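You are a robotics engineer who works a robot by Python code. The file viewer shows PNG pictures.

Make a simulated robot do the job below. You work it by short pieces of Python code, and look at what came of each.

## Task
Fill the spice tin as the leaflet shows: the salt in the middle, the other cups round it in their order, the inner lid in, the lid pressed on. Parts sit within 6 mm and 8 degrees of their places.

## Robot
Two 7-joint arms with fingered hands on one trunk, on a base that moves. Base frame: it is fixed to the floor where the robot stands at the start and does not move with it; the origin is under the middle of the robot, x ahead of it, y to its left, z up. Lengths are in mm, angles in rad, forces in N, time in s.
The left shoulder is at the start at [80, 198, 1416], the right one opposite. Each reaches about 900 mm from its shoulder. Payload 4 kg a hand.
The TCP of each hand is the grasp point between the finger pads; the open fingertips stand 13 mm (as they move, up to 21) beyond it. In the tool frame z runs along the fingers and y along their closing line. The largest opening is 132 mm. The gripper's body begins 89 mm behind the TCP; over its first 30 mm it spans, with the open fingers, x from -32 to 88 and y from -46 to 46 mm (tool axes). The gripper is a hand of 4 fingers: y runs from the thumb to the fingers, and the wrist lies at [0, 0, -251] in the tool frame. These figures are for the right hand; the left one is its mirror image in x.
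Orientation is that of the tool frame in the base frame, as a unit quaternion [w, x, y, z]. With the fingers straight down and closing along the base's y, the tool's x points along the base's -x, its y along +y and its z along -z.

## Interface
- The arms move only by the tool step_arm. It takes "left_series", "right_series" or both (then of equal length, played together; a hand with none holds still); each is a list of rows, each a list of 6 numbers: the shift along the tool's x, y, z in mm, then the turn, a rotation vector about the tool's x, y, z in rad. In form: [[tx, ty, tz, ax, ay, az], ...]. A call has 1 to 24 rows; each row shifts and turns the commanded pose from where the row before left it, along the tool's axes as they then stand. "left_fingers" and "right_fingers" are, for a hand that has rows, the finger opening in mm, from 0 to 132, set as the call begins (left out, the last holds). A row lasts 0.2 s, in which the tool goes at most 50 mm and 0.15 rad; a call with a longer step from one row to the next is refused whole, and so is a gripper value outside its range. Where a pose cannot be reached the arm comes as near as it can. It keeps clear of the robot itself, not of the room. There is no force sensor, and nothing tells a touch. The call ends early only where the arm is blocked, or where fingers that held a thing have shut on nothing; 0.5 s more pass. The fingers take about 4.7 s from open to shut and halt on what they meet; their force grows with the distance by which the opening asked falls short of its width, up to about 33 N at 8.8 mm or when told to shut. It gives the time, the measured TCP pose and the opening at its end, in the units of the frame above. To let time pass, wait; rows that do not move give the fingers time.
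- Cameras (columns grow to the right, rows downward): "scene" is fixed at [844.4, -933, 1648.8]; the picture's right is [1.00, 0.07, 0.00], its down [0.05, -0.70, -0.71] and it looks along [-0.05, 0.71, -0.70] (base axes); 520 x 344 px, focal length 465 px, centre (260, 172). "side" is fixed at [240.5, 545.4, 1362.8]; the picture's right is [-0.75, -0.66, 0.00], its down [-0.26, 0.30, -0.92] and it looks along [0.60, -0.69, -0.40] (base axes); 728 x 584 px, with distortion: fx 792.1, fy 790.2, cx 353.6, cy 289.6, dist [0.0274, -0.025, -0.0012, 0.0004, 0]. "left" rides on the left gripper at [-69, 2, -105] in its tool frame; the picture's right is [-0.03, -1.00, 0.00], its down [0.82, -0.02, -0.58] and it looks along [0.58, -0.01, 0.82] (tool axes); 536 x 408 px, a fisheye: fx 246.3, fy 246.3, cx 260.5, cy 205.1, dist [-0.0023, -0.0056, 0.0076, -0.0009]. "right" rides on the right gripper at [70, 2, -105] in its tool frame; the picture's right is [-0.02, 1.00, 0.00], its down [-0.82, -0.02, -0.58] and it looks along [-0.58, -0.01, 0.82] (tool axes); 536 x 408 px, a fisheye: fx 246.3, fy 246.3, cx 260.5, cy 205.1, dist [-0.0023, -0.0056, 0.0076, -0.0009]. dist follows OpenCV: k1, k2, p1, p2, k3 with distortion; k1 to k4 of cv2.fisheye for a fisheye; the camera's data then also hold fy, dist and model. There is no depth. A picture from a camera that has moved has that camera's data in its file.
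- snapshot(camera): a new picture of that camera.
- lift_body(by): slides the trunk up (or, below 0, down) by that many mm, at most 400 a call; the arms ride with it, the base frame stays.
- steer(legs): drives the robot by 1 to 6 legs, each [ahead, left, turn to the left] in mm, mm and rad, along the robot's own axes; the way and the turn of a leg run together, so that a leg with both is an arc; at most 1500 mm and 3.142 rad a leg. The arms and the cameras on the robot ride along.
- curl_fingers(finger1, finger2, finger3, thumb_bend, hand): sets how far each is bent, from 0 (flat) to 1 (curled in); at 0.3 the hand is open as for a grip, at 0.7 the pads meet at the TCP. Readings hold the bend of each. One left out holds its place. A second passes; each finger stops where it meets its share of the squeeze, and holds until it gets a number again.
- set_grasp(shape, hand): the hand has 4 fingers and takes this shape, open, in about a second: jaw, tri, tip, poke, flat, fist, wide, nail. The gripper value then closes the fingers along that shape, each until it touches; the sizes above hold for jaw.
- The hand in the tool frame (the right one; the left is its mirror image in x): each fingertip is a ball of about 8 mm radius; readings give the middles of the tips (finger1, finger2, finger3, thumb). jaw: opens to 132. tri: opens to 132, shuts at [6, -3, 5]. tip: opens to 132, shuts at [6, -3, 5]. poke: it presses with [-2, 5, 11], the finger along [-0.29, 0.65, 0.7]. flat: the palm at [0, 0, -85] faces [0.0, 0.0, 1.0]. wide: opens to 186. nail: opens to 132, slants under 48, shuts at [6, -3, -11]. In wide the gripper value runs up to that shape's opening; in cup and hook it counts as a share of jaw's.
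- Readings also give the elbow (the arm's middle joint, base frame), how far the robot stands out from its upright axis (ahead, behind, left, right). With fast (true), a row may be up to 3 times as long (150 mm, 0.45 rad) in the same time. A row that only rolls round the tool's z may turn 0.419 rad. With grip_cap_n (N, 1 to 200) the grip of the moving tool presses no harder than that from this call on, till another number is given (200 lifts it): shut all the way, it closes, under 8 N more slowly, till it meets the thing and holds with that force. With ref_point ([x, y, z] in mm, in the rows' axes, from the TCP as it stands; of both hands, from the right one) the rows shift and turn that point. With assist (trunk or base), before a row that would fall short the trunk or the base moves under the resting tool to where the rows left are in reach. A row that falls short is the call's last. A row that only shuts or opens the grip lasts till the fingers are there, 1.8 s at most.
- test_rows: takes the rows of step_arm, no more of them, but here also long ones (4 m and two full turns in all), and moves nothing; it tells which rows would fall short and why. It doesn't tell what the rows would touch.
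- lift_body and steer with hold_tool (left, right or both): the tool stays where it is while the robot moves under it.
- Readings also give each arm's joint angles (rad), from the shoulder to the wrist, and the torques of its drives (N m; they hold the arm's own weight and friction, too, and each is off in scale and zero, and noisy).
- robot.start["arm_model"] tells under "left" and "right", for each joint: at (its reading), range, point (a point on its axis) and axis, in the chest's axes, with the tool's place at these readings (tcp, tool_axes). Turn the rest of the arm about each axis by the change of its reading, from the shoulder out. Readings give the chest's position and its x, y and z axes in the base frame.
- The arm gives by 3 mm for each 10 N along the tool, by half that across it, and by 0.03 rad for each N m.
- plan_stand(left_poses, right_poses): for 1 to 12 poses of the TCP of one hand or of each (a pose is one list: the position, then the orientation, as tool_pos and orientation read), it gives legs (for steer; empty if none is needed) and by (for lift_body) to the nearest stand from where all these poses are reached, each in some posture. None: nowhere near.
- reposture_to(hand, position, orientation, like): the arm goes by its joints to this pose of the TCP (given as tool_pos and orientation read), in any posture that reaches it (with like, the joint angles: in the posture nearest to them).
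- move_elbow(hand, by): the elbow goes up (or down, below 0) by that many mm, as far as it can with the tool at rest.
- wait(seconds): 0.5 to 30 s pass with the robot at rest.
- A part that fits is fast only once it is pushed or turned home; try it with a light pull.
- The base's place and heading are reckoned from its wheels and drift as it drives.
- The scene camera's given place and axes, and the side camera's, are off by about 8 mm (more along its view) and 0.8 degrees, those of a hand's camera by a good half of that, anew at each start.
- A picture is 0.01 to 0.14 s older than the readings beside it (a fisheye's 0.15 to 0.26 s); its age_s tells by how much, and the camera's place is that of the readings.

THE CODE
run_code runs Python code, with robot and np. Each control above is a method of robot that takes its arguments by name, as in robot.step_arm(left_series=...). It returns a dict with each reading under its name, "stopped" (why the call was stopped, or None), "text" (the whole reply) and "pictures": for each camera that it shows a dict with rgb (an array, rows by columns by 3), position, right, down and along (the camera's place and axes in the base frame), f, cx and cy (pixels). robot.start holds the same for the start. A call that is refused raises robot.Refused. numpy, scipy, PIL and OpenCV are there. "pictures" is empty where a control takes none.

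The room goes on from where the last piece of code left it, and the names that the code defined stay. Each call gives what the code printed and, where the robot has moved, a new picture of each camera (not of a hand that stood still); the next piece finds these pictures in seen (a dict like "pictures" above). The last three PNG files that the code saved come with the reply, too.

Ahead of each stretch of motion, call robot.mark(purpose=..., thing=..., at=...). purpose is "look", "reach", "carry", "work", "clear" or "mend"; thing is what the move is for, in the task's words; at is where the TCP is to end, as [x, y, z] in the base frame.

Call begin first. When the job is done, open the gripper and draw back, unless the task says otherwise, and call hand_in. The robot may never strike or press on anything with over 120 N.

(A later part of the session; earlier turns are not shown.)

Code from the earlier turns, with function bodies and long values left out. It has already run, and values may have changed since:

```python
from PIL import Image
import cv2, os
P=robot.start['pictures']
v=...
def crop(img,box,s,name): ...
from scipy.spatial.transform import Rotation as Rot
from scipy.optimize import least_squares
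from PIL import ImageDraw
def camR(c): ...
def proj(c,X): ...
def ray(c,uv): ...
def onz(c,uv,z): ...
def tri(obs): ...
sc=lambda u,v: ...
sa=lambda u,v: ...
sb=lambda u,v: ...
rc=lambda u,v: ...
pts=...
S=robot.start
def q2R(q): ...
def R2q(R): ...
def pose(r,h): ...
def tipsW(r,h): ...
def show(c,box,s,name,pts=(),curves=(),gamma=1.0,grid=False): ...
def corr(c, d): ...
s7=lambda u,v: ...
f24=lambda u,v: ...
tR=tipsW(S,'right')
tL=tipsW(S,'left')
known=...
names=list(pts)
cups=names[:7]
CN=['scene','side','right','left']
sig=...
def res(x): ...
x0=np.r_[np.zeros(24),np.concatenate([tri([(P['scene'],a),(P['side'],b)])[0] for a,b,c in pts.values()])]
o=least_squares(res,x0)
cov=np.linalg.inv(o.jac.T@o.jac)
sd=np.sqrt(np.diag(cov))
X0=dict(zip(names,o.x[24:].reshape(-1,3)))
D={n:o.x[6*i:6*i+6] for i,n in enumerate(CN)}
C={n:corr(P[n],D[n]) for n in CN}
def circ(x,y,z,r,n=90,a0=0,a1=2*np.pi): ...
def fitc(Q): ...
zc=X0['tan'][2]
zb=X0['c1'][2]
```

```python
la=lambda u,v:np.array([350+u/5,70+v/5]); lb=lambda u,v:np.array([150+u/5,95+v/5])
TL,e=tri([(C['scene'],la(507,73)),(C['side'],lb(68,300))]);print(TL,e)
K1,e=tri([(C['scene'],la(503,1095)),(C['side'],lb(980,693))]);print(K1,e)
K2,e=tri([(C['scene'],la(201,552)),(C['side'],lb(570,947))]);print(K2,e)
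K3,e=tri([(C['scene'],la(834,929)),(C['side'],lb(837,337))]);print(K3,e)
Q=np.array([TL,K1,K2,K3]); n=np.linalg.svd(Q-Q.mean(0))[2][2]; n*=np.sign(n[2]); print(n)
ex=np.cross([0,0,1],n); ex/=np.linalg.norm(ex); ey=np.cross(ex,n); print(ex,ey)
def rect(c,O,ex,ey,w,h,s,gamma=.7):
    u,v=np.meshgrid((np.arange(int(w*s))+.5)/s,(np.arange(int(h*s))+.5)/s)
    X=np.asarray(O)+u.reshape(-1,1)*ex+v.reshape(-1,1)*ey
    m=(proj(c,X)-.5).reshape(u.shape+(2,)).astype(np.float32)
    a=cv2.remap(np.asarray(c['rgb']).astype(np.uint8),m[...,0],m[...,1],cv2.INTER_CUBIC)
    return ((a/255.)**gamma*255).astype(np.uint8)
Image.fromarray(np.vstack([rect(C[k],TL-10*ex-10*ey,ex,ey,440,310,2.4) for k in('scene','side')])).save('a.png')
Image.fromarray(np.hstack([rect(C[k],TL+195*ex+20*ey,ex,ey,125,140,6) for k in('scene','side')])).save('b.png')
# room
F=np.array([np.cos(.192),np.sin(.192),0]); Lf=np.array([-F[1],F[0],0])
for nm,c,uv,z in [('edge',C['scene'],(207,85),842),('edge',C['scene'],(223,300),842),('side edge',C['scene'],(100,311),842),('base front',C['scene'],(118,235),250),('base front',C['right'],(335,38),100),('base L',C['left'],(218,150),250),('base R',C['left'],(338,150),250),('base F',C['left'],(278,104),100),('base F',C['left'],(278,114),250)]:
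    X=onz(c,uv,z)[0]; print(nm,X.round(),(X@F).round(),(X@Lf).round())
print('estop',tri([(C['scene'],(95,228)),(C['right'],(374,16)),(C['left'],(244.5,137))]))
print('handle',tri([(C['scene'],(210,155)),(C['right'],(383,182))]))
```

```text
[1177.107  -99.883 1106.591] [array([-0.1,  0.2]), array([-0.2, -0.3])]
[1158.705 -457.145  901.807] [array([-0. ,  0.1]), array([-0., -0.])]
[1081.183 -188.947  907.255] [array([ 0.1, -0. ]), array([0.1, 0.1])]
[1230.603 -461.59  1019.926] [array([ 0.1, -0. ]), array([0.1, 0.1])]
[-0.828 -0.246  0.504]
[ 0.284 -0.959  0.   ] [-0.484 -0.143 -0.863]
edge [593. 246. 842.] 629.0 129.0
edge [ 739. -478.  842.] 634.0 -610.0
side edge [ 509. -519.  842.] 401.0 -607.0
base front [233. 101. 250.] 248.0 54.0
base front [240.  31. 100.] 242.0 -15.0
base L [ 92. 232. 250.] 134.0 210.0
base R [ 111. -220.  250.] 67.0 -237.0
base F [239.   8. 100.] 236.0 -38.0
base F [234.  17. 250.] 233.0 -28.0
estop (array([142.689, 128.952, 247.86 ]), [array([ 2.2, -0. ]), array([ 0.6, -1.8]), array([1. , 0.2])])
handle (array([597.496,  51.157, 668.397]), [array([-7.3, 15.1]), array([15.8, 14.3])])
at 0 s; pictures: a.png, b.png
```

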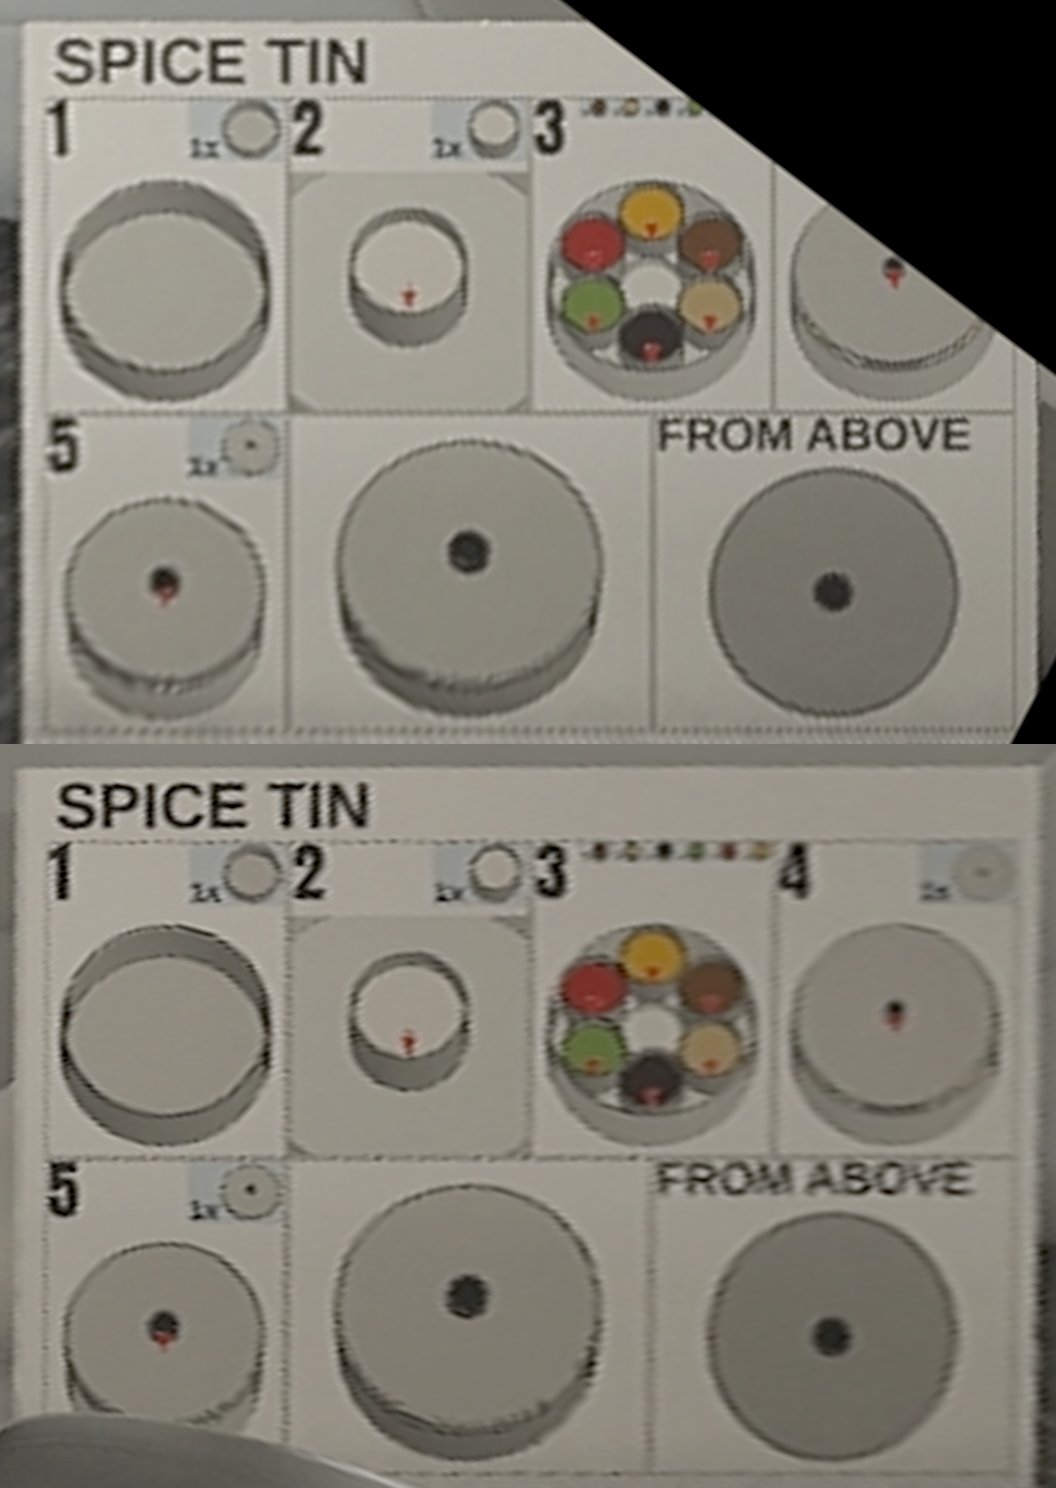

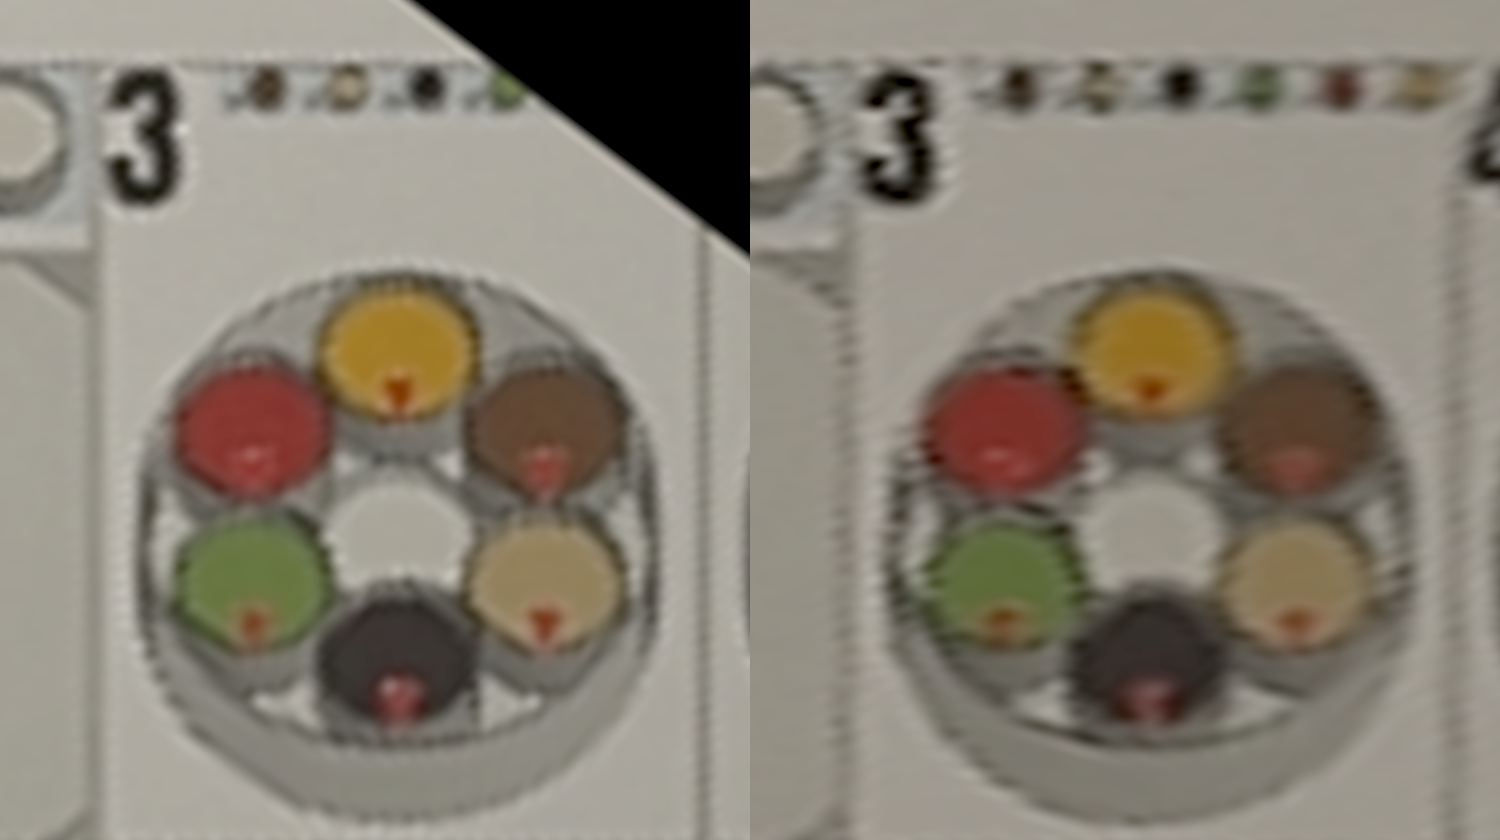

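```python
from scipy.spatial.transform import Slerp
TH=0.191
def cf(f,l,z=0): return f*F+l*Lf+np.array([0,0,z])
def Rdown(psi,tilt=0.):
    # psi: direction of tool x in the counter frame (deg); tilt about tool y (deg)
    a=np.radians(psi)+TH; x=np.array([np.cos(a),np.sin(a),0]); z=np.array([0,0,-1.])
    return np.c_[x,np.cross(z,x),z]@Rot.from_rotvec([0,np.radians(tilt),0]).as_matrix()
def rows_from(p0,R0,poses):
    out=[]
    for p,R in poses:
        out.append([float(v) for v in np.r_[R0.T@(p-p0),Rot.from_matrix(R0.T@R).as_rotvec()]]); p0,R0=p,R
    return out
def ease(n,ra=.3):
    t=(np.arange(n*20)+.5)/(n*20); v=np.minimum(1,np.minimum(t,1-t)/ra); v=np.sin(v*np.pi/2)
    s=np.cumsum(v); return (s/s[-1])[19::20]
def line(p0,R0,p1,R1,v=35,w=.13,nmin=2):
    rv=Rot.from_matrix(R0.T@R1).as_rotvec()
    n=int(max(nmin,np.ceil(1.3*max(np.linalg.norm(p1-p0)/v,np.linalg.norm(rv)/w))))
    return [(p0+s*(p1-p0),R0@Rot.from_rotvec(s*rv).as_matrix()) for s in ease(n)]
pl,Rl=pose(S,'left')
Rl1=Rot.from_rotvec([0,0,.8]).as_matrix()@Rl
rowsL=rows_from(pl,Rl,line(pl,Rl,np.array([220,320,770.]),Rl1,v=45))
print(len(rowsL)); print(robot.test_rows(left_series=rowsL)['text'])
for k in names: print(k,(X0[k]@F).round(1),(X0[k]@Lf).round(1))
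T=np.array([891,-123,0.])
ps=[list(T+cf(42*np.cos(np.radians(a)),42*np.sin(np.radians(a)),905))+R2q(Rdown(a)) for a in range(0,360,60)]
ps+= [list(X0['tan'])+R2q(Rdown(255)),list(X0['knobO'])+R2q(Rdown(90)),list(X0['knobI'])+R2q(Rdown(90))]
print(robot.plan_stand(right_poses=[[float(a) for a in p] for p in ps])['text'])
```

```text
11
left hand would fall short: row 8, 9 (row 8: the arm would meet the robot's body; short by 31.0 mm and 0.07 rad; another posture of the arm reaches the last pose; with assist the robot looks for a place from which the rows are in reach)
left fingertips at the last pose, as now bent (base frame): [[178.0, 384.0, 764.0], [153.0, 358.0, 764.0], [259.0, 255.0, 764.0], [284.0, 281.0, 764.0]]
tan 695.8 -42.6
red 716.9 -128.7
brown 695.8 -206.7
green 696.2 -289.3
salt 696.5 -371.9
black 694.3 -452.2
yellow 700.3 -526.2
knobI 857.6 -93.3
knobO 850.7 -491.0
c1 653.7 10.2
c2 952.3 9.8
c3 654.3 -590.2
c4 952.9 -590.2
legs: [[300.0, 0.0, 0.0], [0.0, 0.0, 0.262]]
by: -200.0
at 0 s; pictures: scene, side
```

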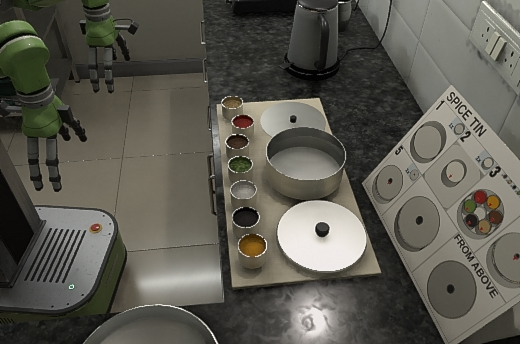

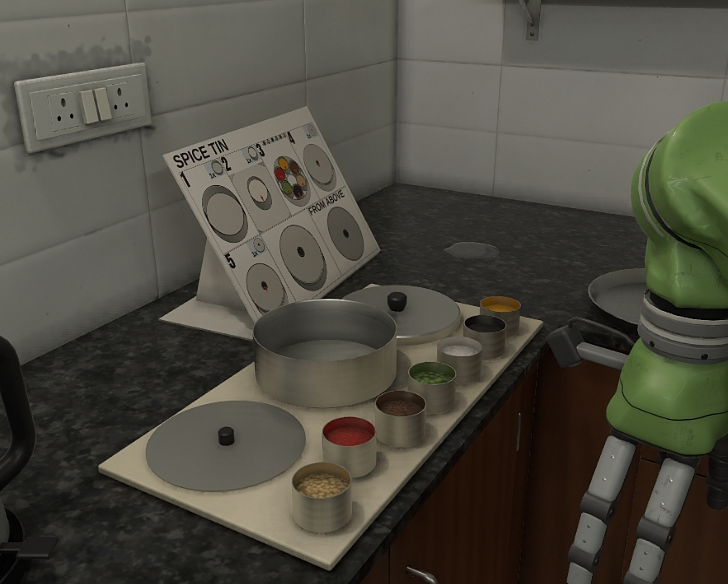

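```python
AM=S['arm_model']
def fk(h,q):
    m=AM[h]; R=np.eye(3); t=np.zeros(3)
    for i in range(7):
        a=np.array(m['axis'][i]); a=a/np.linalg.norm(a); p=np.array(m['point'][i])
        Ri=Rot.from_rotvec(a*(q[i]-m['at'][i])).as_matrix()
        t=t+R@(p-Ri@p); R=R@Ri
    return R@np.array(m['tcp'])+t, R@np.array(m['tool_axes']).T
def ik(h,p,R,q0):
    lo,hi=np.array(AM[h]['range']).T; lo=lo.copy();hi=hi.copy(); lo[6]=-9;hi[6]=9
    def f(q):
        a,B=fk(h,q); return np.r_[a-p,300*Rot.from_matrix(B.T@R).as_rotvec(),.5*(q-q0)]
    o=least_squares(f,np.clip(q0,lo+1e-3,hi-1e-3),bounds=(lo,hi)); return o.x,np.linalg.norm(o.fun[:6])
Rb=Rot.from_rotvec([0,0,TH]).as_matrix(); ch=cf(320,-110,1416)
q=np.array(S['right_joint angles'])
seq=[('salt',X0['salt'],210),('mid',T+[0,0,905],240)]
for k,a,b in [('brown',270,295),('tan',255,240),('black',210,180),('green',140,120),('red',80,60),('yellow',30,0)]:
    seq+=[(k,X0[k],a),(' slot',T+cf(42*np.cos(np.radians(b)),42*np.sin(np.radians(b)),900),b)]
seq+=[('in',X0['knobI'],40),('out',X0['knobO'],40)]
for k,p,a in seq:
    q,e=ik('right',Rb.T@(p-ch),Rb.T@Rdown(a),q); print(k,q.round(2),round(e,1))
for tgt,yaw in [([220,380,800.],.8),([200,400,800.],1.0),([230,380,850.],.6),([200,420,850.],1.0)]:
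    Rl1=Rot.from_rotvec([0,0,yaw]).as_matrix()@Rl
    rowsL=rows_from(pl,Rl,line(pl,Rl,np.array(tgt),Rl1,v=45))
    print(tgt,len(rowsL),robot.test_rows(left_series=rowsL)['text'], ik('left',np.array(tgt)-[0,0,1416],Rl1,np.array(S['left_joint angles'])))
```

```text
salt [ 0.21 -0.53  0.83  1.47  0.78 -2.21 -1.52] 0.0
mid [-0.04  0.07  0.61  1.05  0.75 -2.16 -1.83] 0.0
brown [-0.33 -0.44  0.71  1.53  0.82 -2.26 -2.  ] 0.0
 slot [ 0.05  0.21  0.43  1.09  0.74 -2.15 -2.88] 0.0
tan [-0.73 -0.17  0.73  1.19  0.77 -2.18 -1.39] 0.0
 slot [ 0.05 -0.01  0.63  1.13  0.76 -2.18 -1.9 ] 0.0
black [ 0.45 -0.41  0.74  1.45  0.8  -2.24 -1.74] 0.0
 slot [-0.04 -0.14  0.77  1.11  0.75 -2.16 -0.78] 0.0
green [-0.06 -0.62  0.95  1.41  0.75 -2.16 -0.06] 0.0
 slot [-0.12 -0.07  0.81  0.96  0.72 -2.1   0.31] 0.0
red [-0.51 -0.42  1.04  1.07  0.71 -2.08  1.39] 0.0
 slot [-0.11  0.1   0.78  0.74  0.66 -1.99  1.29] 0.0
yellow [ 0.63 -0.35  0.95  1.12  0.73 -2.12  1.15] 0.0
 slot [-0.03  0.19  0.74  0.65  0.63 -1.94  2.24] 0.0
in [-0.44  0.31  0.58  0.61  0.57 -1.81  1.88] 0.0
out [ 0.39  0.2   0.62  0.78  0.64 -1.97  1.13] 0.0
[220, 380, 800.0] 12 every row is in reach
left fingertips at the last pose, as now bent (base frame): [[178.0, 444.0, 794.0], [153.0, 418.0, 794.0], [259.0, 315.0, 794.0], [284.0, 341.0, 794.0]] (array([ 0.911, -0.68 ,  0.683,  1.467,  2.589,  1.775, -2.234]), np.float64(0.0029176320042678993))
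[200, 400, 800.0] 13 every row is in reach
left fingertips at the last pose, as now bent (base frame): [[146.0, 454.0, 794.0], [126.0, 424.0, 794.0], [251.0, 344.0, 794.0], [270.0, 375.0, 794.0]] (array([ 1.031, -0.661,  0.678,  1.457,  2.587,  1.781, -2.157]), np.float64(0.0029469031076951504))
[230, 380, 850.0] 11 every row is in reach
left fingertips at the last pose, as now bent (base frame): [[201.0, 451.0, 844.0], [172.0, 431.0, 844.0], [255.0, 308.0, 844.0], [285.0, 329.0, 844.0]] (array([ 0.877, -0.735,  0.78 ,  1.564,  2.494,  1.969, -2.496]), np.float64(0.0028149963472457067))
[200, 420, 850.0] 13 every row is in reach
left fingertips at the last pose, as now bent (base frame): [[145.0, 475.0, 844.0], [126.0, 444.0, 844.0], [251.0, 364.0, 844.0], [270.0, 395.0, 844.0]] (array([ 1.071, -0.673,  0.766,  1.531,  2.483,  1.991, -2.301]), np.float64(0.0027344544354110656))
at 0 s; pictures: scene, side
```

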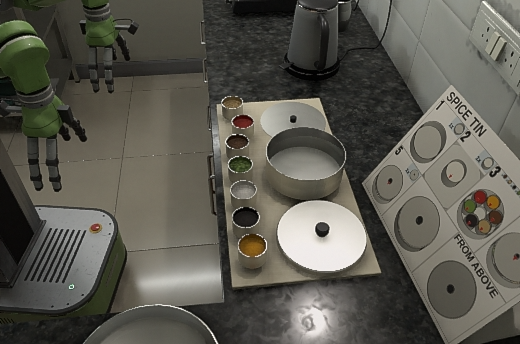

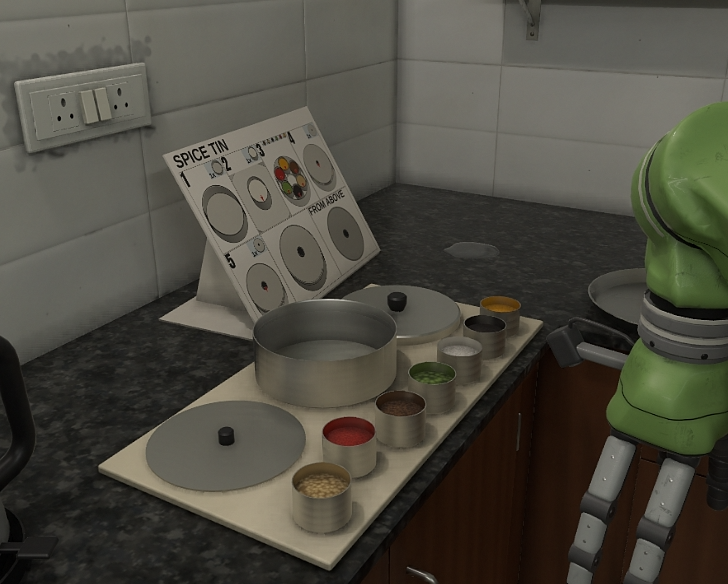

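```python
Rl1=Rot.from_rotvec([0,0,1.0]).as_matrix()@Rl
rowsL=rows_from(pl,Rl,line(pl,Rl,np.array([175,400,825.]),Rl1,v=45))
t=robot.test_rows(left_series=rowsL)['text']; print(t)
assert t.startswith('every')
robot.mark(purpose='clear',thing='left arm out of the way of the spice tin',at=[175,400,825])
r1=robot.step_arm(left_series=rowsL); print(r1['stopped'],r1['left_tool_pos'])
d=cf(320,-110)[:2]-np.array(r1['robot x, y, heading'][:2])
c_,s_=np.cos(TH/2),np.sin(TH/2); v=np.array([[c_,s_],[-s_,c_]])@d/(s_/(TH/2))
robot.mark(purpose='reach',thing='the salt cup',at=[float(a) for a in cf(698,-373,987)])
r=robot.steer(legs=[[float(v[0]),float(v[1]),TH]]); print(r['text'])
```

```text
left hand would fall short: row 8, 9 (row 8: the arm would meet the robot's body; short by 27.0 mm and 0.07 rad; another posture of the arm reaches the last pose; with assist the robot looks for a place from which the rows are in reach)
left fingertips at the last pose, as now bent (base frame): [[120.0, 455.0, 818.0], [101.0, 424.0, 818.0], [226.0, 344.0, 819.0], [245.0, 375.0, 819.0]]
Traceback (most recent call last):
  File "code9", line 5, in <module>
    assert t.startswith('every')
           ~~~~~~~~~~~~^^^^^^^^^
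AssertionError
at 0 s; pictures: scene, side
```

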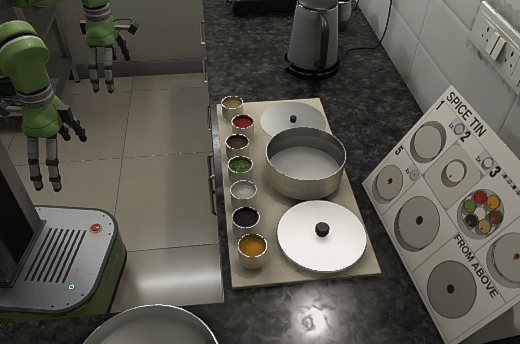

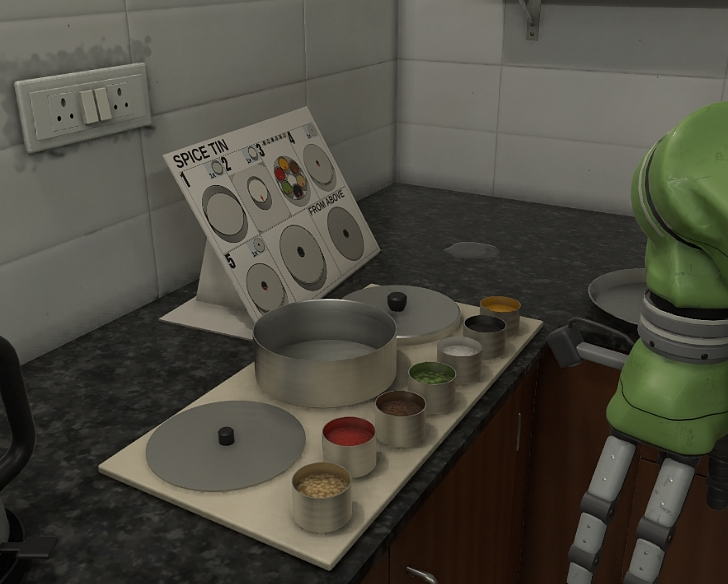

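```python
for tgt,yaw in [([195,410,800.],.7),([200,400,800.],.7),([200,400,800.],1.0)]:
    Rl1=Rot.from_rotvec([0,0,yaw]).as_matrix()@Rl
    rowsL=rows_from(pl,Rl,line(pl,Rl,np.array(tgt),Rl1,v=45))
    t=robot.test_rows(left_series=rowsL)['text']; print(t)
    if t.startswith('every'): break
assert t.startswith('every')
robot.mark(purpose='clear',thing='left arm out of the way of the spice tin',at=tgt)
r1=robot.step_arm(left_series=rowsL); print(r1['stopped'],r1['left_tool_pos'])
assert r1['stopped'] is None
d=cf(315,-110)[:2]-np.array(r1['robot x, y, heading'][:2])
c_,s_=np.cos(TH/2),np.sin(TH/2); v=np.array([[c_,s_],[-s_,c_]])@d/(s_/(TH/2))
robot.mark(purpose='reach',thing='the salt cup',at=[float(a) for a in cf(693,-373,987)])
r=robot.steer(legs=[[float(v[0]),float(v[1]),TH]]); print(r['text'])
```

```text
every row is in reach
left fingertips at the last pose, as now bent (base frame): [[159.0, 478.0, 794.0], [132.0, 454.0, 794.0], [227.0, 341.0, 794.0], [254.0, 364.0, 794.0]]
stopped in row 7 (left hand): the arm was blocked (arm near the robot's body); the commanded pose is now the measured one [312.6, 195.9, 915.9]
Traceback (most recent call last):
  File "code10", line 10, in <module>
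    assert r1['stopped'] is None
           ^^^^^^^^^^^^^^^^^^^^^
AssertionError
at 2 s; pictures: scene, left, side
```

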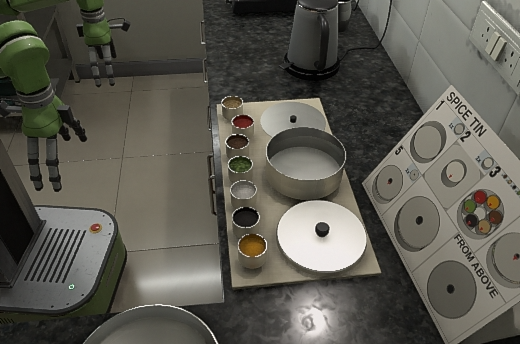

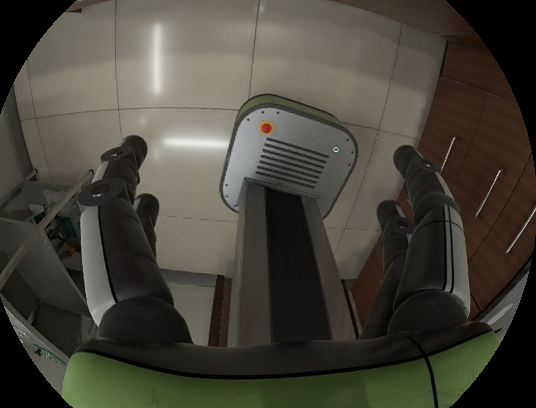

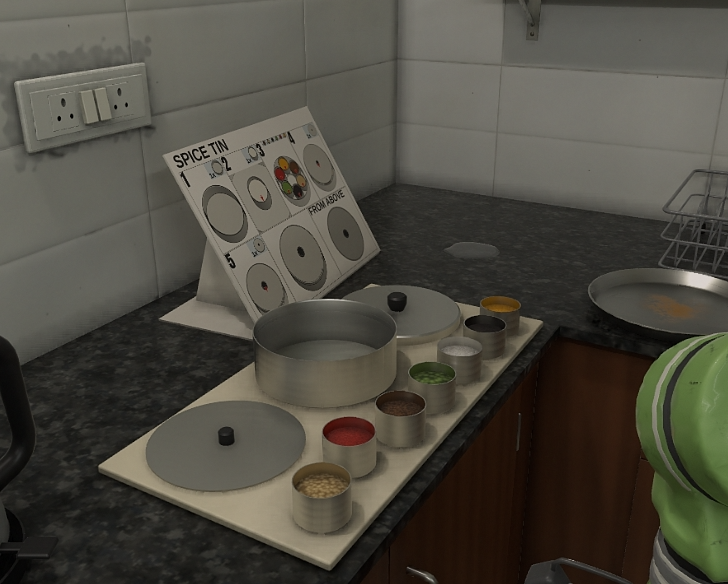

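```python
print(r1['left_joint angles'],r1['left_elbow'],r1['trunk travel left (down, up)'])
from scipy.interpolate import BSpline
def curve(ctrl,R0,R1,v=35,w=.13,rs=(0,1),yaw=None,nmin=2,ra=.25):
    ctrl=np.array(ctrl,float); k=min(2,len(ctrl)-1); m=len(ctrl)
    kn=np.r_[np.zeros(k),np.linspace(0,1,m-k+1),np.ones(k)]
    Q=BSpline(kn,ctrl,k)(np.linspace(0,1,600)); s=np.r_[0,np.cumsum(np.linalg.norm(np.diff(Q,axis=0),axis=1))]
    u=np.clip((s/max(s[-1],1e-9)-rs[0])/(rs[1]-rs[0]),0,1); u=.5*u+.5*u*u*(3-2*u)
    rv=Rot.from_matrix(R1@R0.T).as_rotvec()
    c=np.r_[0,np.cumsum(np.maximum(np.diff(s)/v,np.diff(u)*np.linalg.norm(rv)/w))]
    n=int(max(nmin,np.ceil(c[-1]/(1-2*ra*(1-2/np.pi)))))
    out=[]
    for e in ease(n,ra):
        out.append((np.array([np.interp(e*c[-1],c,Q[:,j]) for j in range(3)]),Rot.from_rotvec(np.interp(e*c[-1],c,u)*rv).as_matrix()@R0))
    return out
pl2,Rl2=pose(r1,'left')
Rl1=Rot.from_rotvec([0,0,1.2]).as_matrix()@Rl
rowsL=rows_from(pl2,Rl2,curve([pl2,[335,430,870],[180,490,820]],Rl2,Rl1,v=40))
t=robot.test_rows(left_series=rowsL)['text']; print(len(rowsL),t)
assert t.startswith('every')
robot.mark(purpose='clear',thing='left arm out of the way of the spice tin',at=[180,490,820])
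r1=robot.step_arm(left_series=rowsL); print(r1['stopped'],r1['left_tool_pos'],r1['left_joint angles'])
assert r1['stopped'] is None
d=cf(315,-110)[:2]-np.array(r1['robot x, y, heading'][:2])
c_,s_=np.cos(TH/2),np.sin(TH/2); v=np.array([[c_,s_],[-s_,c_]])@d/(s_/(TH/2))
robot.mark(purpose='reach',thing='the salt cup',at=[float(a) for a in cf(693,-373,987)])
r=robot.steer(legs=[[float(v[0]),float(v[1]),TH]]); print(r['text'])
```

```text
[0.003, -0.731, 0.759, 1.815, 2.281, 2.34, -2.183] [8.9, 197.9, 1121.1] [-823.0, 17.0]
12 every row is in reach
left fingertips at the last pose, as now bent (base frame): [[118.0, 534.0, 816.0], [105.0, 501.0, 816.0], [243.0, 447.0, 817.0], [256.0, 480.0, 817.0]]
None [182.6, 491.2, 822.0] [1.239, -0.37, 0.541, 1.45, 2.492, 1.981, -2.265]
time_s: 8.9
left_tool_pos: [415.1, 468.5, 821.4]
left_orientation: [-0.001, -0.642, 0.767, 0.001]
left_grip_width: 131.7
left_shape: jaw
left_bend: [0.3, 0.3, 0.3, 0.3]
left_fingertips: [[-17.7, 74.5, 5.2], [18.1, 73.4, 4.9], [17.7, -74.1, 5.0], [-18.7, -73.2, 5.3]]
left_joint angles: [1.236, -0.398, 0.595, 1.417, 2.494, 1.972, -2.258]
left_joint torques: [-0.07, 5.3, 11.96, 7.14, -0.01, 0.01, -0.04]
left_elbow: [373.6, 163.5, 1097.8]
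right_tool_pos: [752.7, -230.6, 986.3]
right_orientation: [0.001, -0.098, 0.995, -0.001]
right_grip_width: 131.9
right_shape: jaw
right_bend: [0.3, 0.3, 0.3, 0.3]
right_fingertips: [[18.1, 74.3, 5.1], [-18.4, 74.2, 5.0], [-18.3, -74.4, 5.1], [17.9, -73.9, 5.3]]
right_joint angles: [0.211, -0.648, 1.147, 1.503, 1.115, -2.663, -0.665]
right_joint torques: [-0.08, 5.26, 8.35, 5.11, -0.08, -0.26, -0.07]
right_elbow: [458.3, -228.1, 1144.5]
trunk travel left (down, up): [-818.0, 22.0]
robot x, y, heading: [328.0, -50.3, 0.204]
stands out: [439.0, 275.0, 583.0, 344.0]
chest position: [333.9, -48.2, 1408.7]
chest axes: [[0.9804, 0.1969, -0.0018], [-0.1969, 0.9804, -0.0002], [0.0017, 0.0006, 1.0]]
at 9 s; pictures: scene, right, left, side
```

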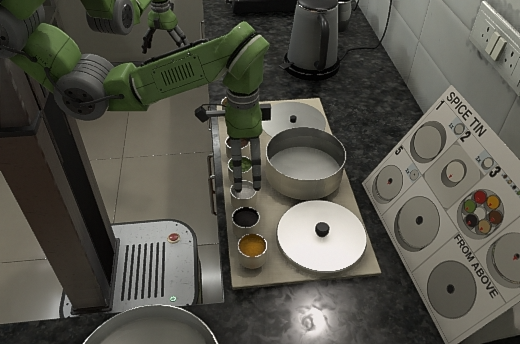

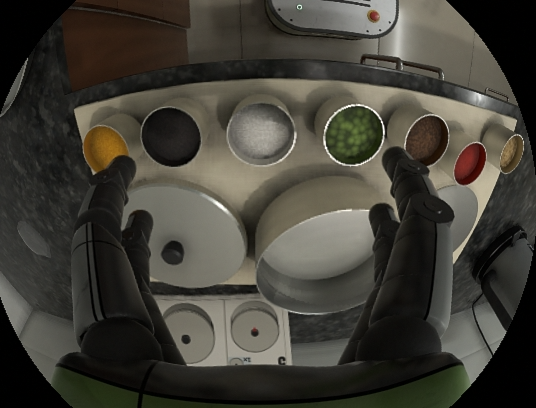

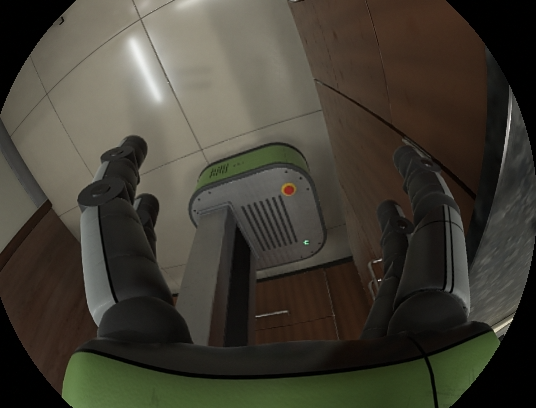

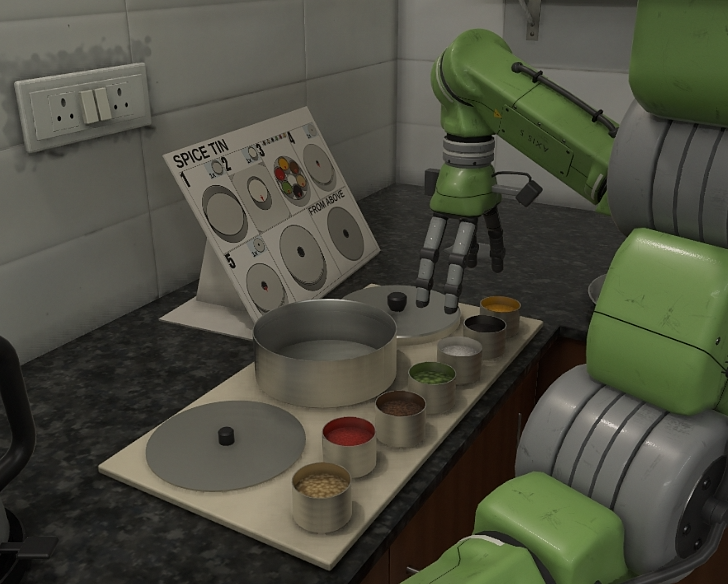

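```python
LOG=[]
def keep(r,tag):
    pics={}
    for k in ('scene','side','right'):
        s=robot.snapshot(camera=k); pics[k]=s['pictures'][k]
    LOG.append(dict(tag=tag,r={k:v for k,v in r.items() if k!='pictures'},pics=pics)); return LOG[-1]
def st(r):
    p,R=pose(r,'right')
    print('t',r['time_s'],'stop',r['stopped'],'tcp',p,'z',R[:,2],'psi',round(np.degrees(np.arctan2(R[1,0],R[0,0])-TH)%360,1),'w',r['right_grip_width'],r['right_bend'],r['right_fingertips'],r['right_joint angles'],r['chest position'])
keep(r,'over salt')
robot.mark(purpose='reach',thing='the salt cup',at=[770,-225,903])
r=robot.curl_fingers(finger1=.46,thumb_bend=.46,finger2=1.0,finger3=1.0,hand='right'); st(r)
L=keep(r,'preshape')
show(L['pics']['side'],(390,150,560,340),5,'a.png',gamma=.7)
show(L['pics']['right'],(0,0,536,408),2.4,'b.png',gamma=.7)
```

```text
t 10.8 stop None tcp [ 753.1 -230.7  987.6] z [ 0.004 -0.002 -1.   ] psi 180.3 w 80.9 [0.46, 0.72, 0.72, 0.47] [[18.0, 48.1, 4.6], [-17.5, 4.5, 2.8], [-18.0, -4.8, 3.5], [18.8, -48.0, 5.4]] [0.215, -0.651, 1.15, 1.503, 1.119, -2.665, -0.665] [331.1, -47.6, 1408.3]
at 11 s; pictures: scene, right, side, a.png, b.png
```

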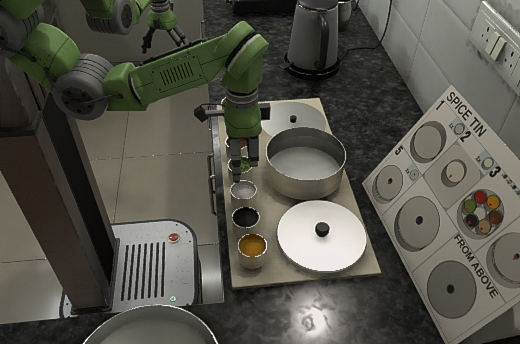

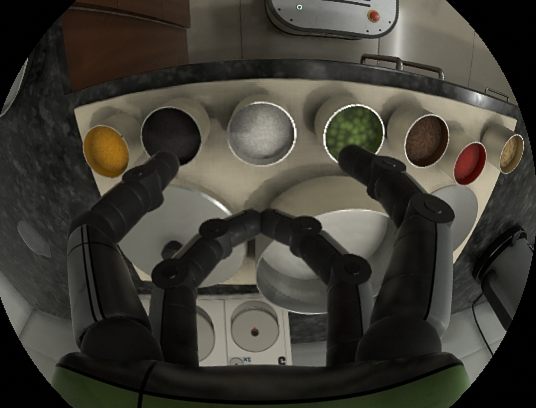

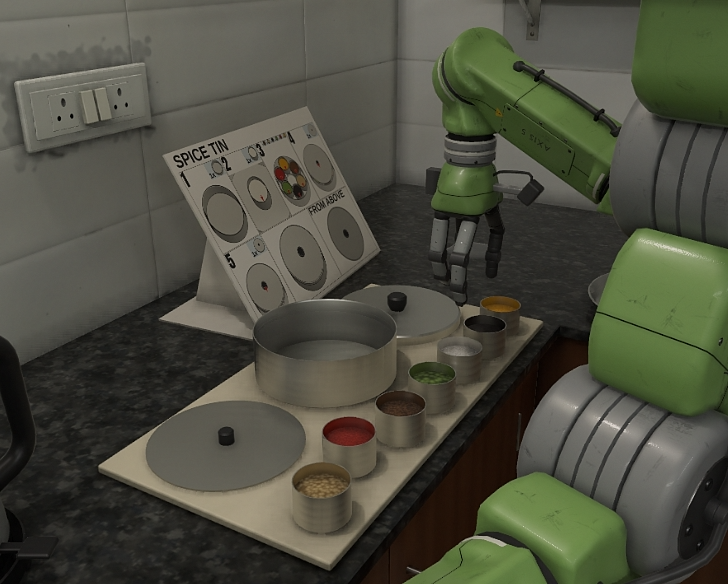

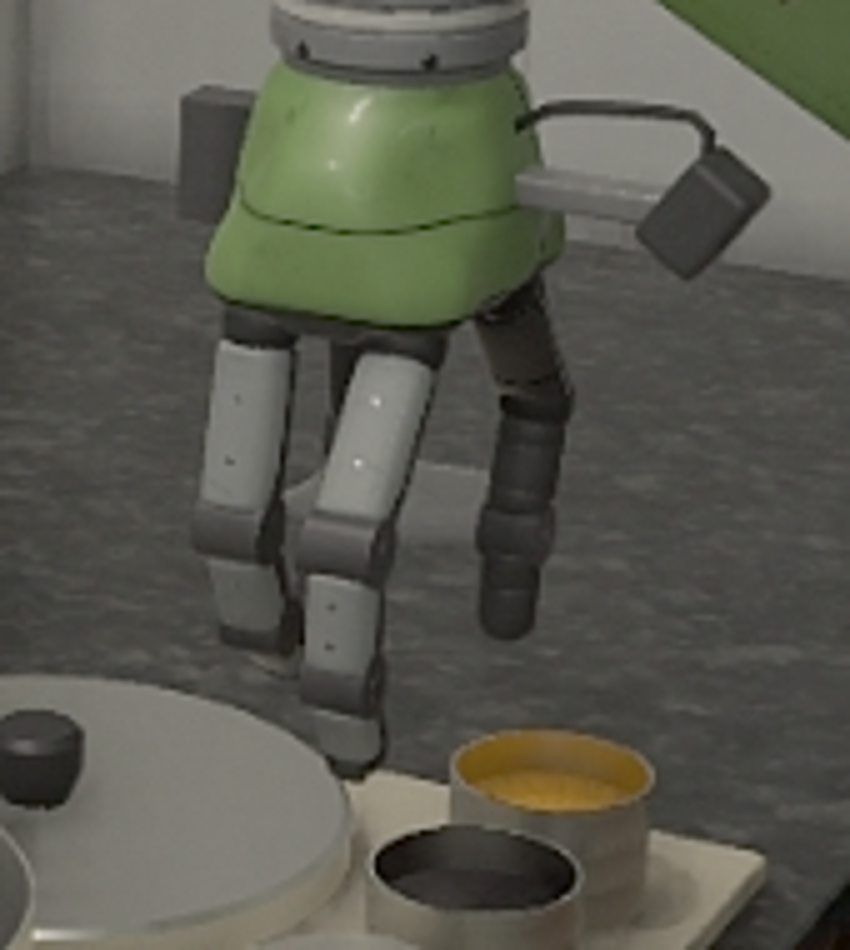

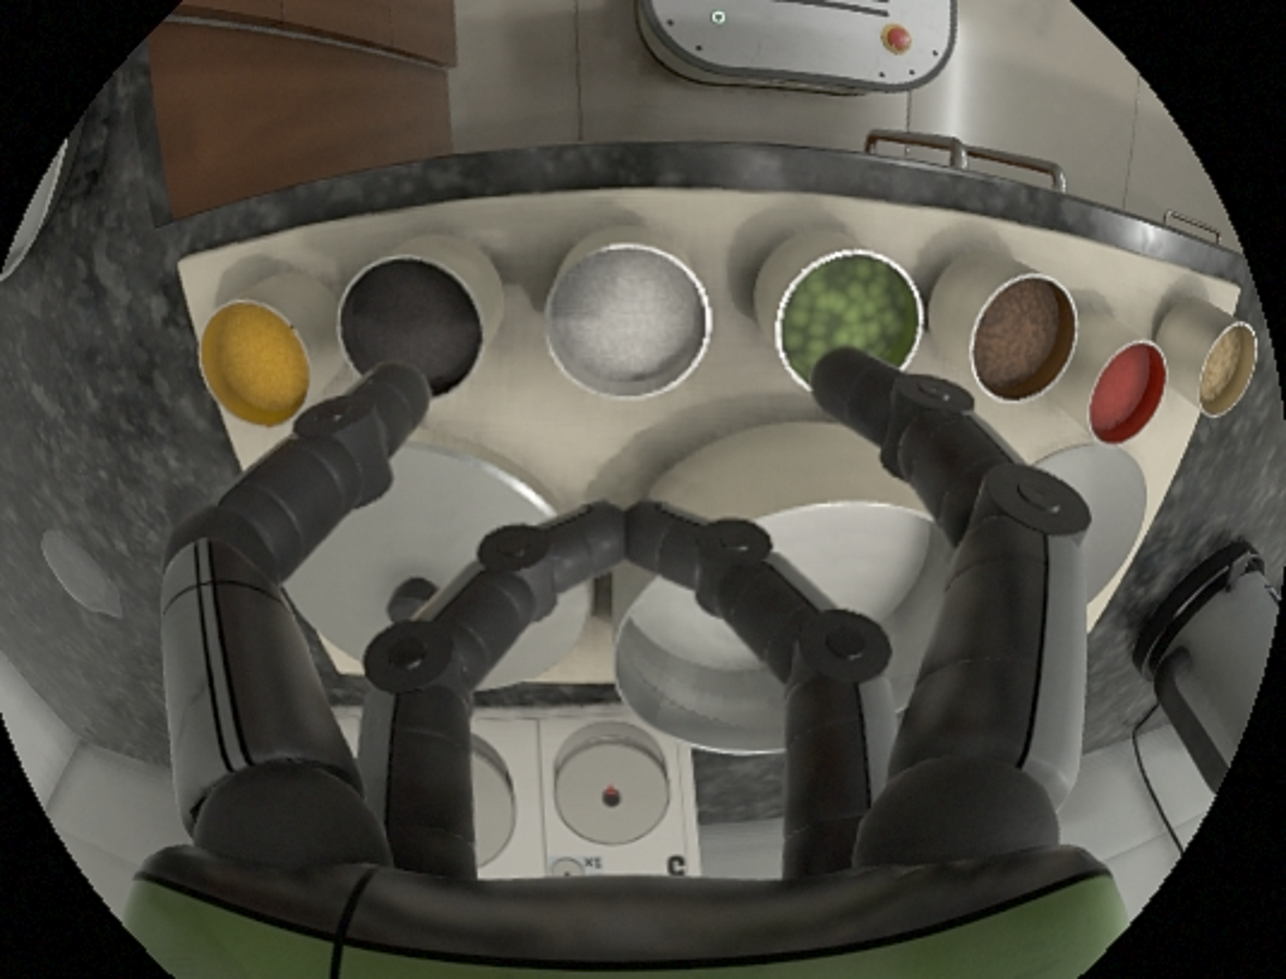

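```python
from scipy.ndimage import map_coordinates, gaussian_filter1d
def camtool(c,r):
    p,R=pose(r,'right'); c2=dict(c); c2['position']=R.T@(c['position']-p)
    for k in('right','down','along'): c2[k]=R.T@c[k]
    return c2
for e in [dict(pics=P,r=S)]+LOG:
    ct=camtool(e['pics']['right'],e['r']); print(ct['position'],ct['along'],ct['right'])
ct=corr(camtool(LOG[1]['pics']['right'],LOG[1]['r']),D['right'])
def onx(c,uv,x):
    d=ray(c,uv); t=(x-c['position'][0])/d[:,0]; return c['position']+d*t[:,None]
for xo in (10,12):
  print(xo)
  print('f1 .46',onx(ct,[f24(1038,497),f24(933,392)],18+xo)); print('f1 .3',onx(ct,[f24(1037,498),f24(991,399)],18+xo))
  print('f2',onx(ct,[f24(846,646),f24(735,540)],-18+xo)); print('f3',onx(ct,[f24(409,656),f24(513,548)],-18+xo))
cr=corr(LOG[0]['pics']['right'],D['right'])
cv=[circ(*X0[k],28.6) for k in cups]+[circ(891,-123,920,92.5,200)]
show(cr,(60,70,536,330),3,'a.png',curves=cv,pts=[np.array([X0['c1'],X0['c3'],X0['knobO']])],gamma=.8)
show(corr(LOG[0]['pics']['side'],D['side']),(390,200,530,330),7,'b.png',pts=[tipsW(LOG[0]['r'],'right')],gamma=.6)
show(corr(LOG[0]['pics']['scene'],D['scene']),(200,110,300,210),9,'c.png',pts=[tipsW(LOG[0]['r'],'right')],gamma=.6)
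```

```text
[  70.096    3.26  -105.64 ] [-0.577 -0.015  0.816] [-0.025  1.     0.001]
[  67.414    3.325 -106.229] [-0.576 -0.014  0.817] [-0.026  1.    -0.001]
[  69.284    2.088 -105.468] [-0.576 -0.014  0.818] [-0.025  1.    -0.   ]
10
f1 .46 [[ 28.     55.348 -51.907]
 [ 28.     53.058 -21.115]]
f1 .3 [[ 28.     55.02  -52.117]
 [ 28.     64.461 -23.055]]
f2 [[ -8.     36.638 -44.013]
 [ -8.     21.445 -14.906]]
f3 [[ -8.    -37.66  -44.027]
 [ -8.    -23.082 -15.602]]
12
f1 .46 [[ 30.     52.647 -54.549]
 [ 30.     50.472 -25.3  ]]
f1 .3 [[ 30.     52.335 -54.748]
 [ 30.     61.303 -27.143]]
f2 [[ -6.     35.711 -45.61 ]
 [ -6.     20.918 -17.27 ]]
f3 [[ -6.    -36.629 -45.623]
 [ -6.    -22.435 -17.947]]
at 11 s; pictures: a.png, b.png, c.png
```

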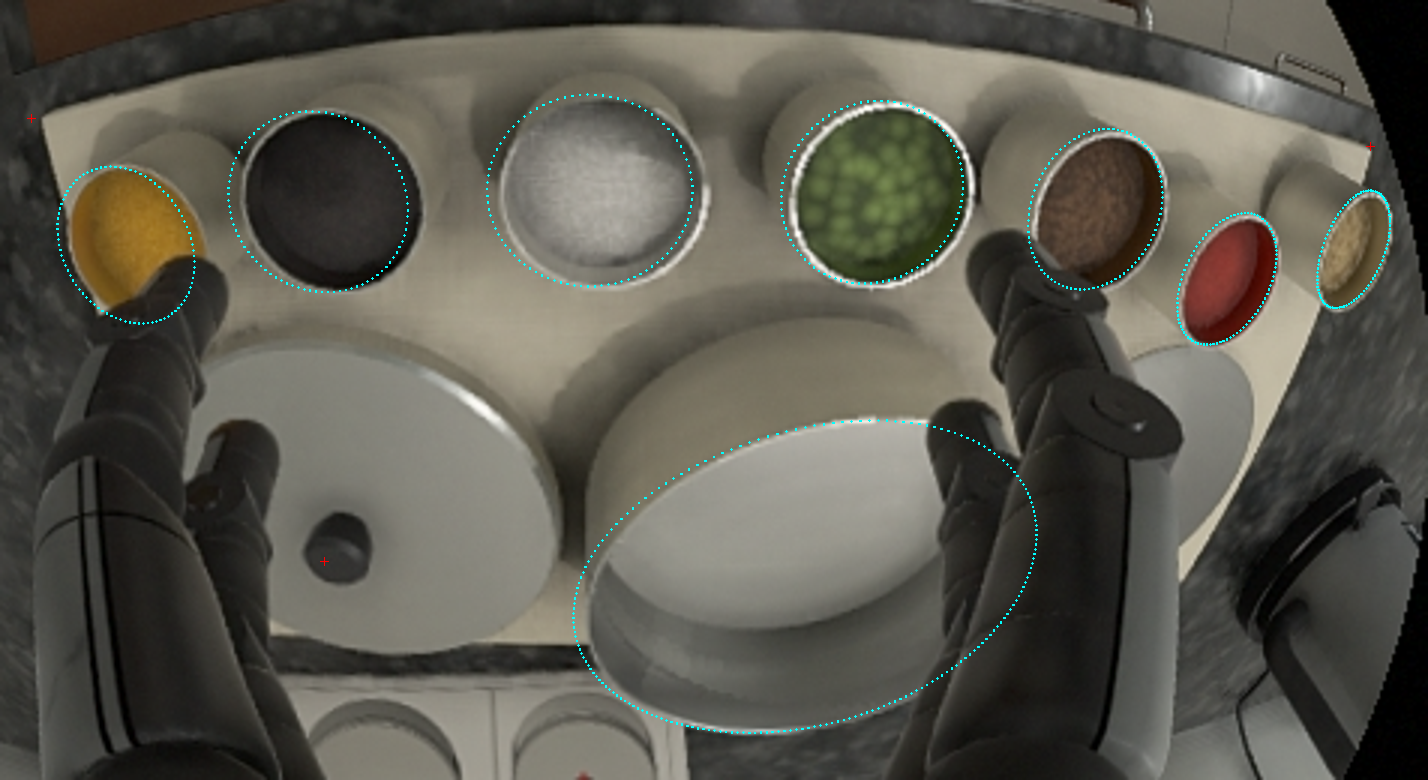

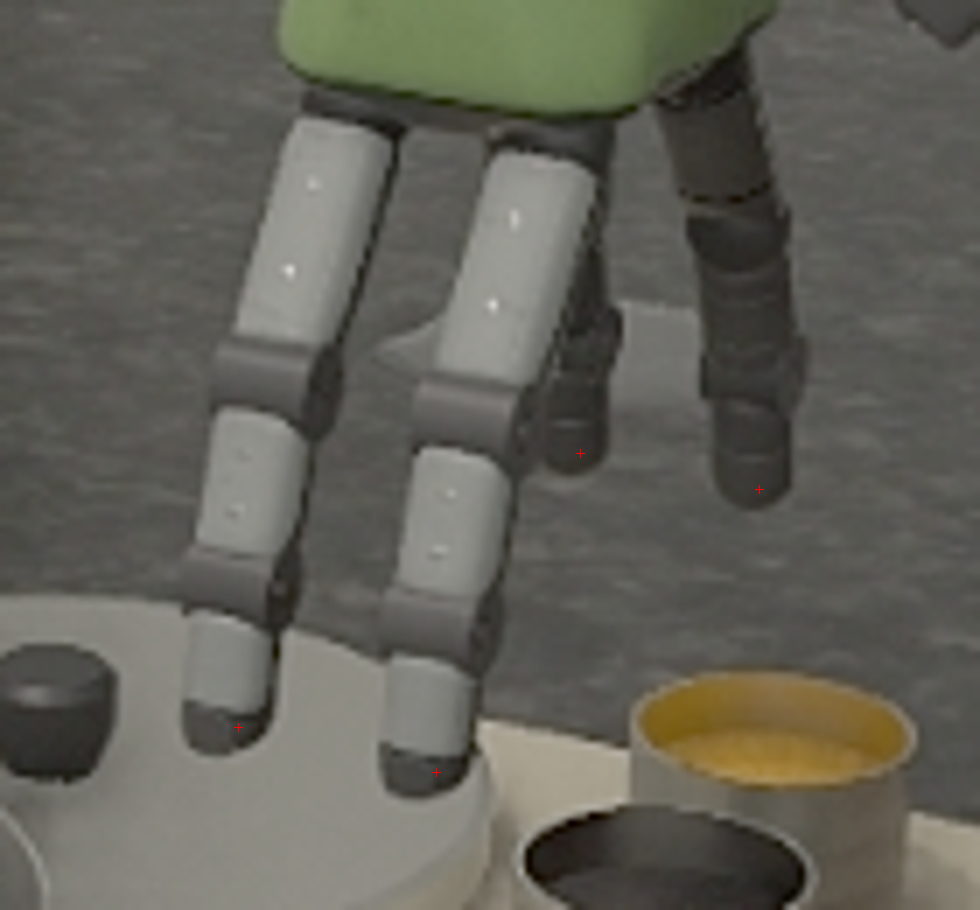

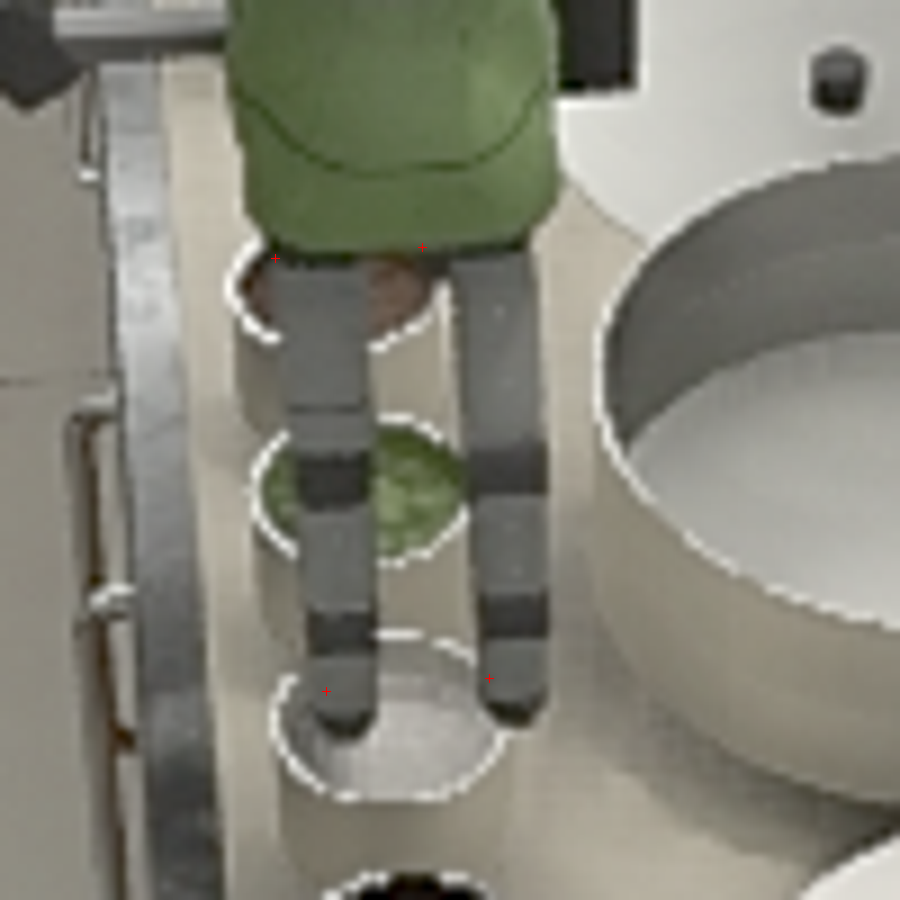

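```python
s=robot.snapshot(camera='right'); print(s.keys(), s['text']); print(s['pictures']['right']['position'],LOG[1]['pics']['right']['position'])
CT=camtool(P['right'],S)
ct=corr(CT,D['right'])
def ballcurve(c,X,rad,n=40):
    d=X-c['position']; L=np.linalg.norm(d); d=d/L; a=np.cross(d,[.3,.1,.9]); a/=np.linalg.norm(a); b=np.cross(d,a); t=np.linspace(0,2*np.pi,n)[:,None]
    return X-d*rad**2/L+rad*np.sqrt(1-rad**2/L**2)*(a*np.cos(t)+b*np.sin(t))
for i,nm in ((0,'a.png'),(1,'b.png')):
    c=dict(ct); c['rgb']=(P['right'] if i==0 else LOG[1]['pics']['right'])['rgb']
    tp=np.array(LOG[i]['r']['right_fingertips'])
    show(c,(90,130,450,290),4,nm,pts=[tp],curves=[ballcurve(c,x,8) for x in tp],gamma=.55)
```

```text
dict_keys(['stopped', 'text', 'taken', 'pictures']) taken
[ 684.3 -242.  1092.8] [ 684.3 -242.  1092.8]
at 11 s; pictures: a.png, b.png
```

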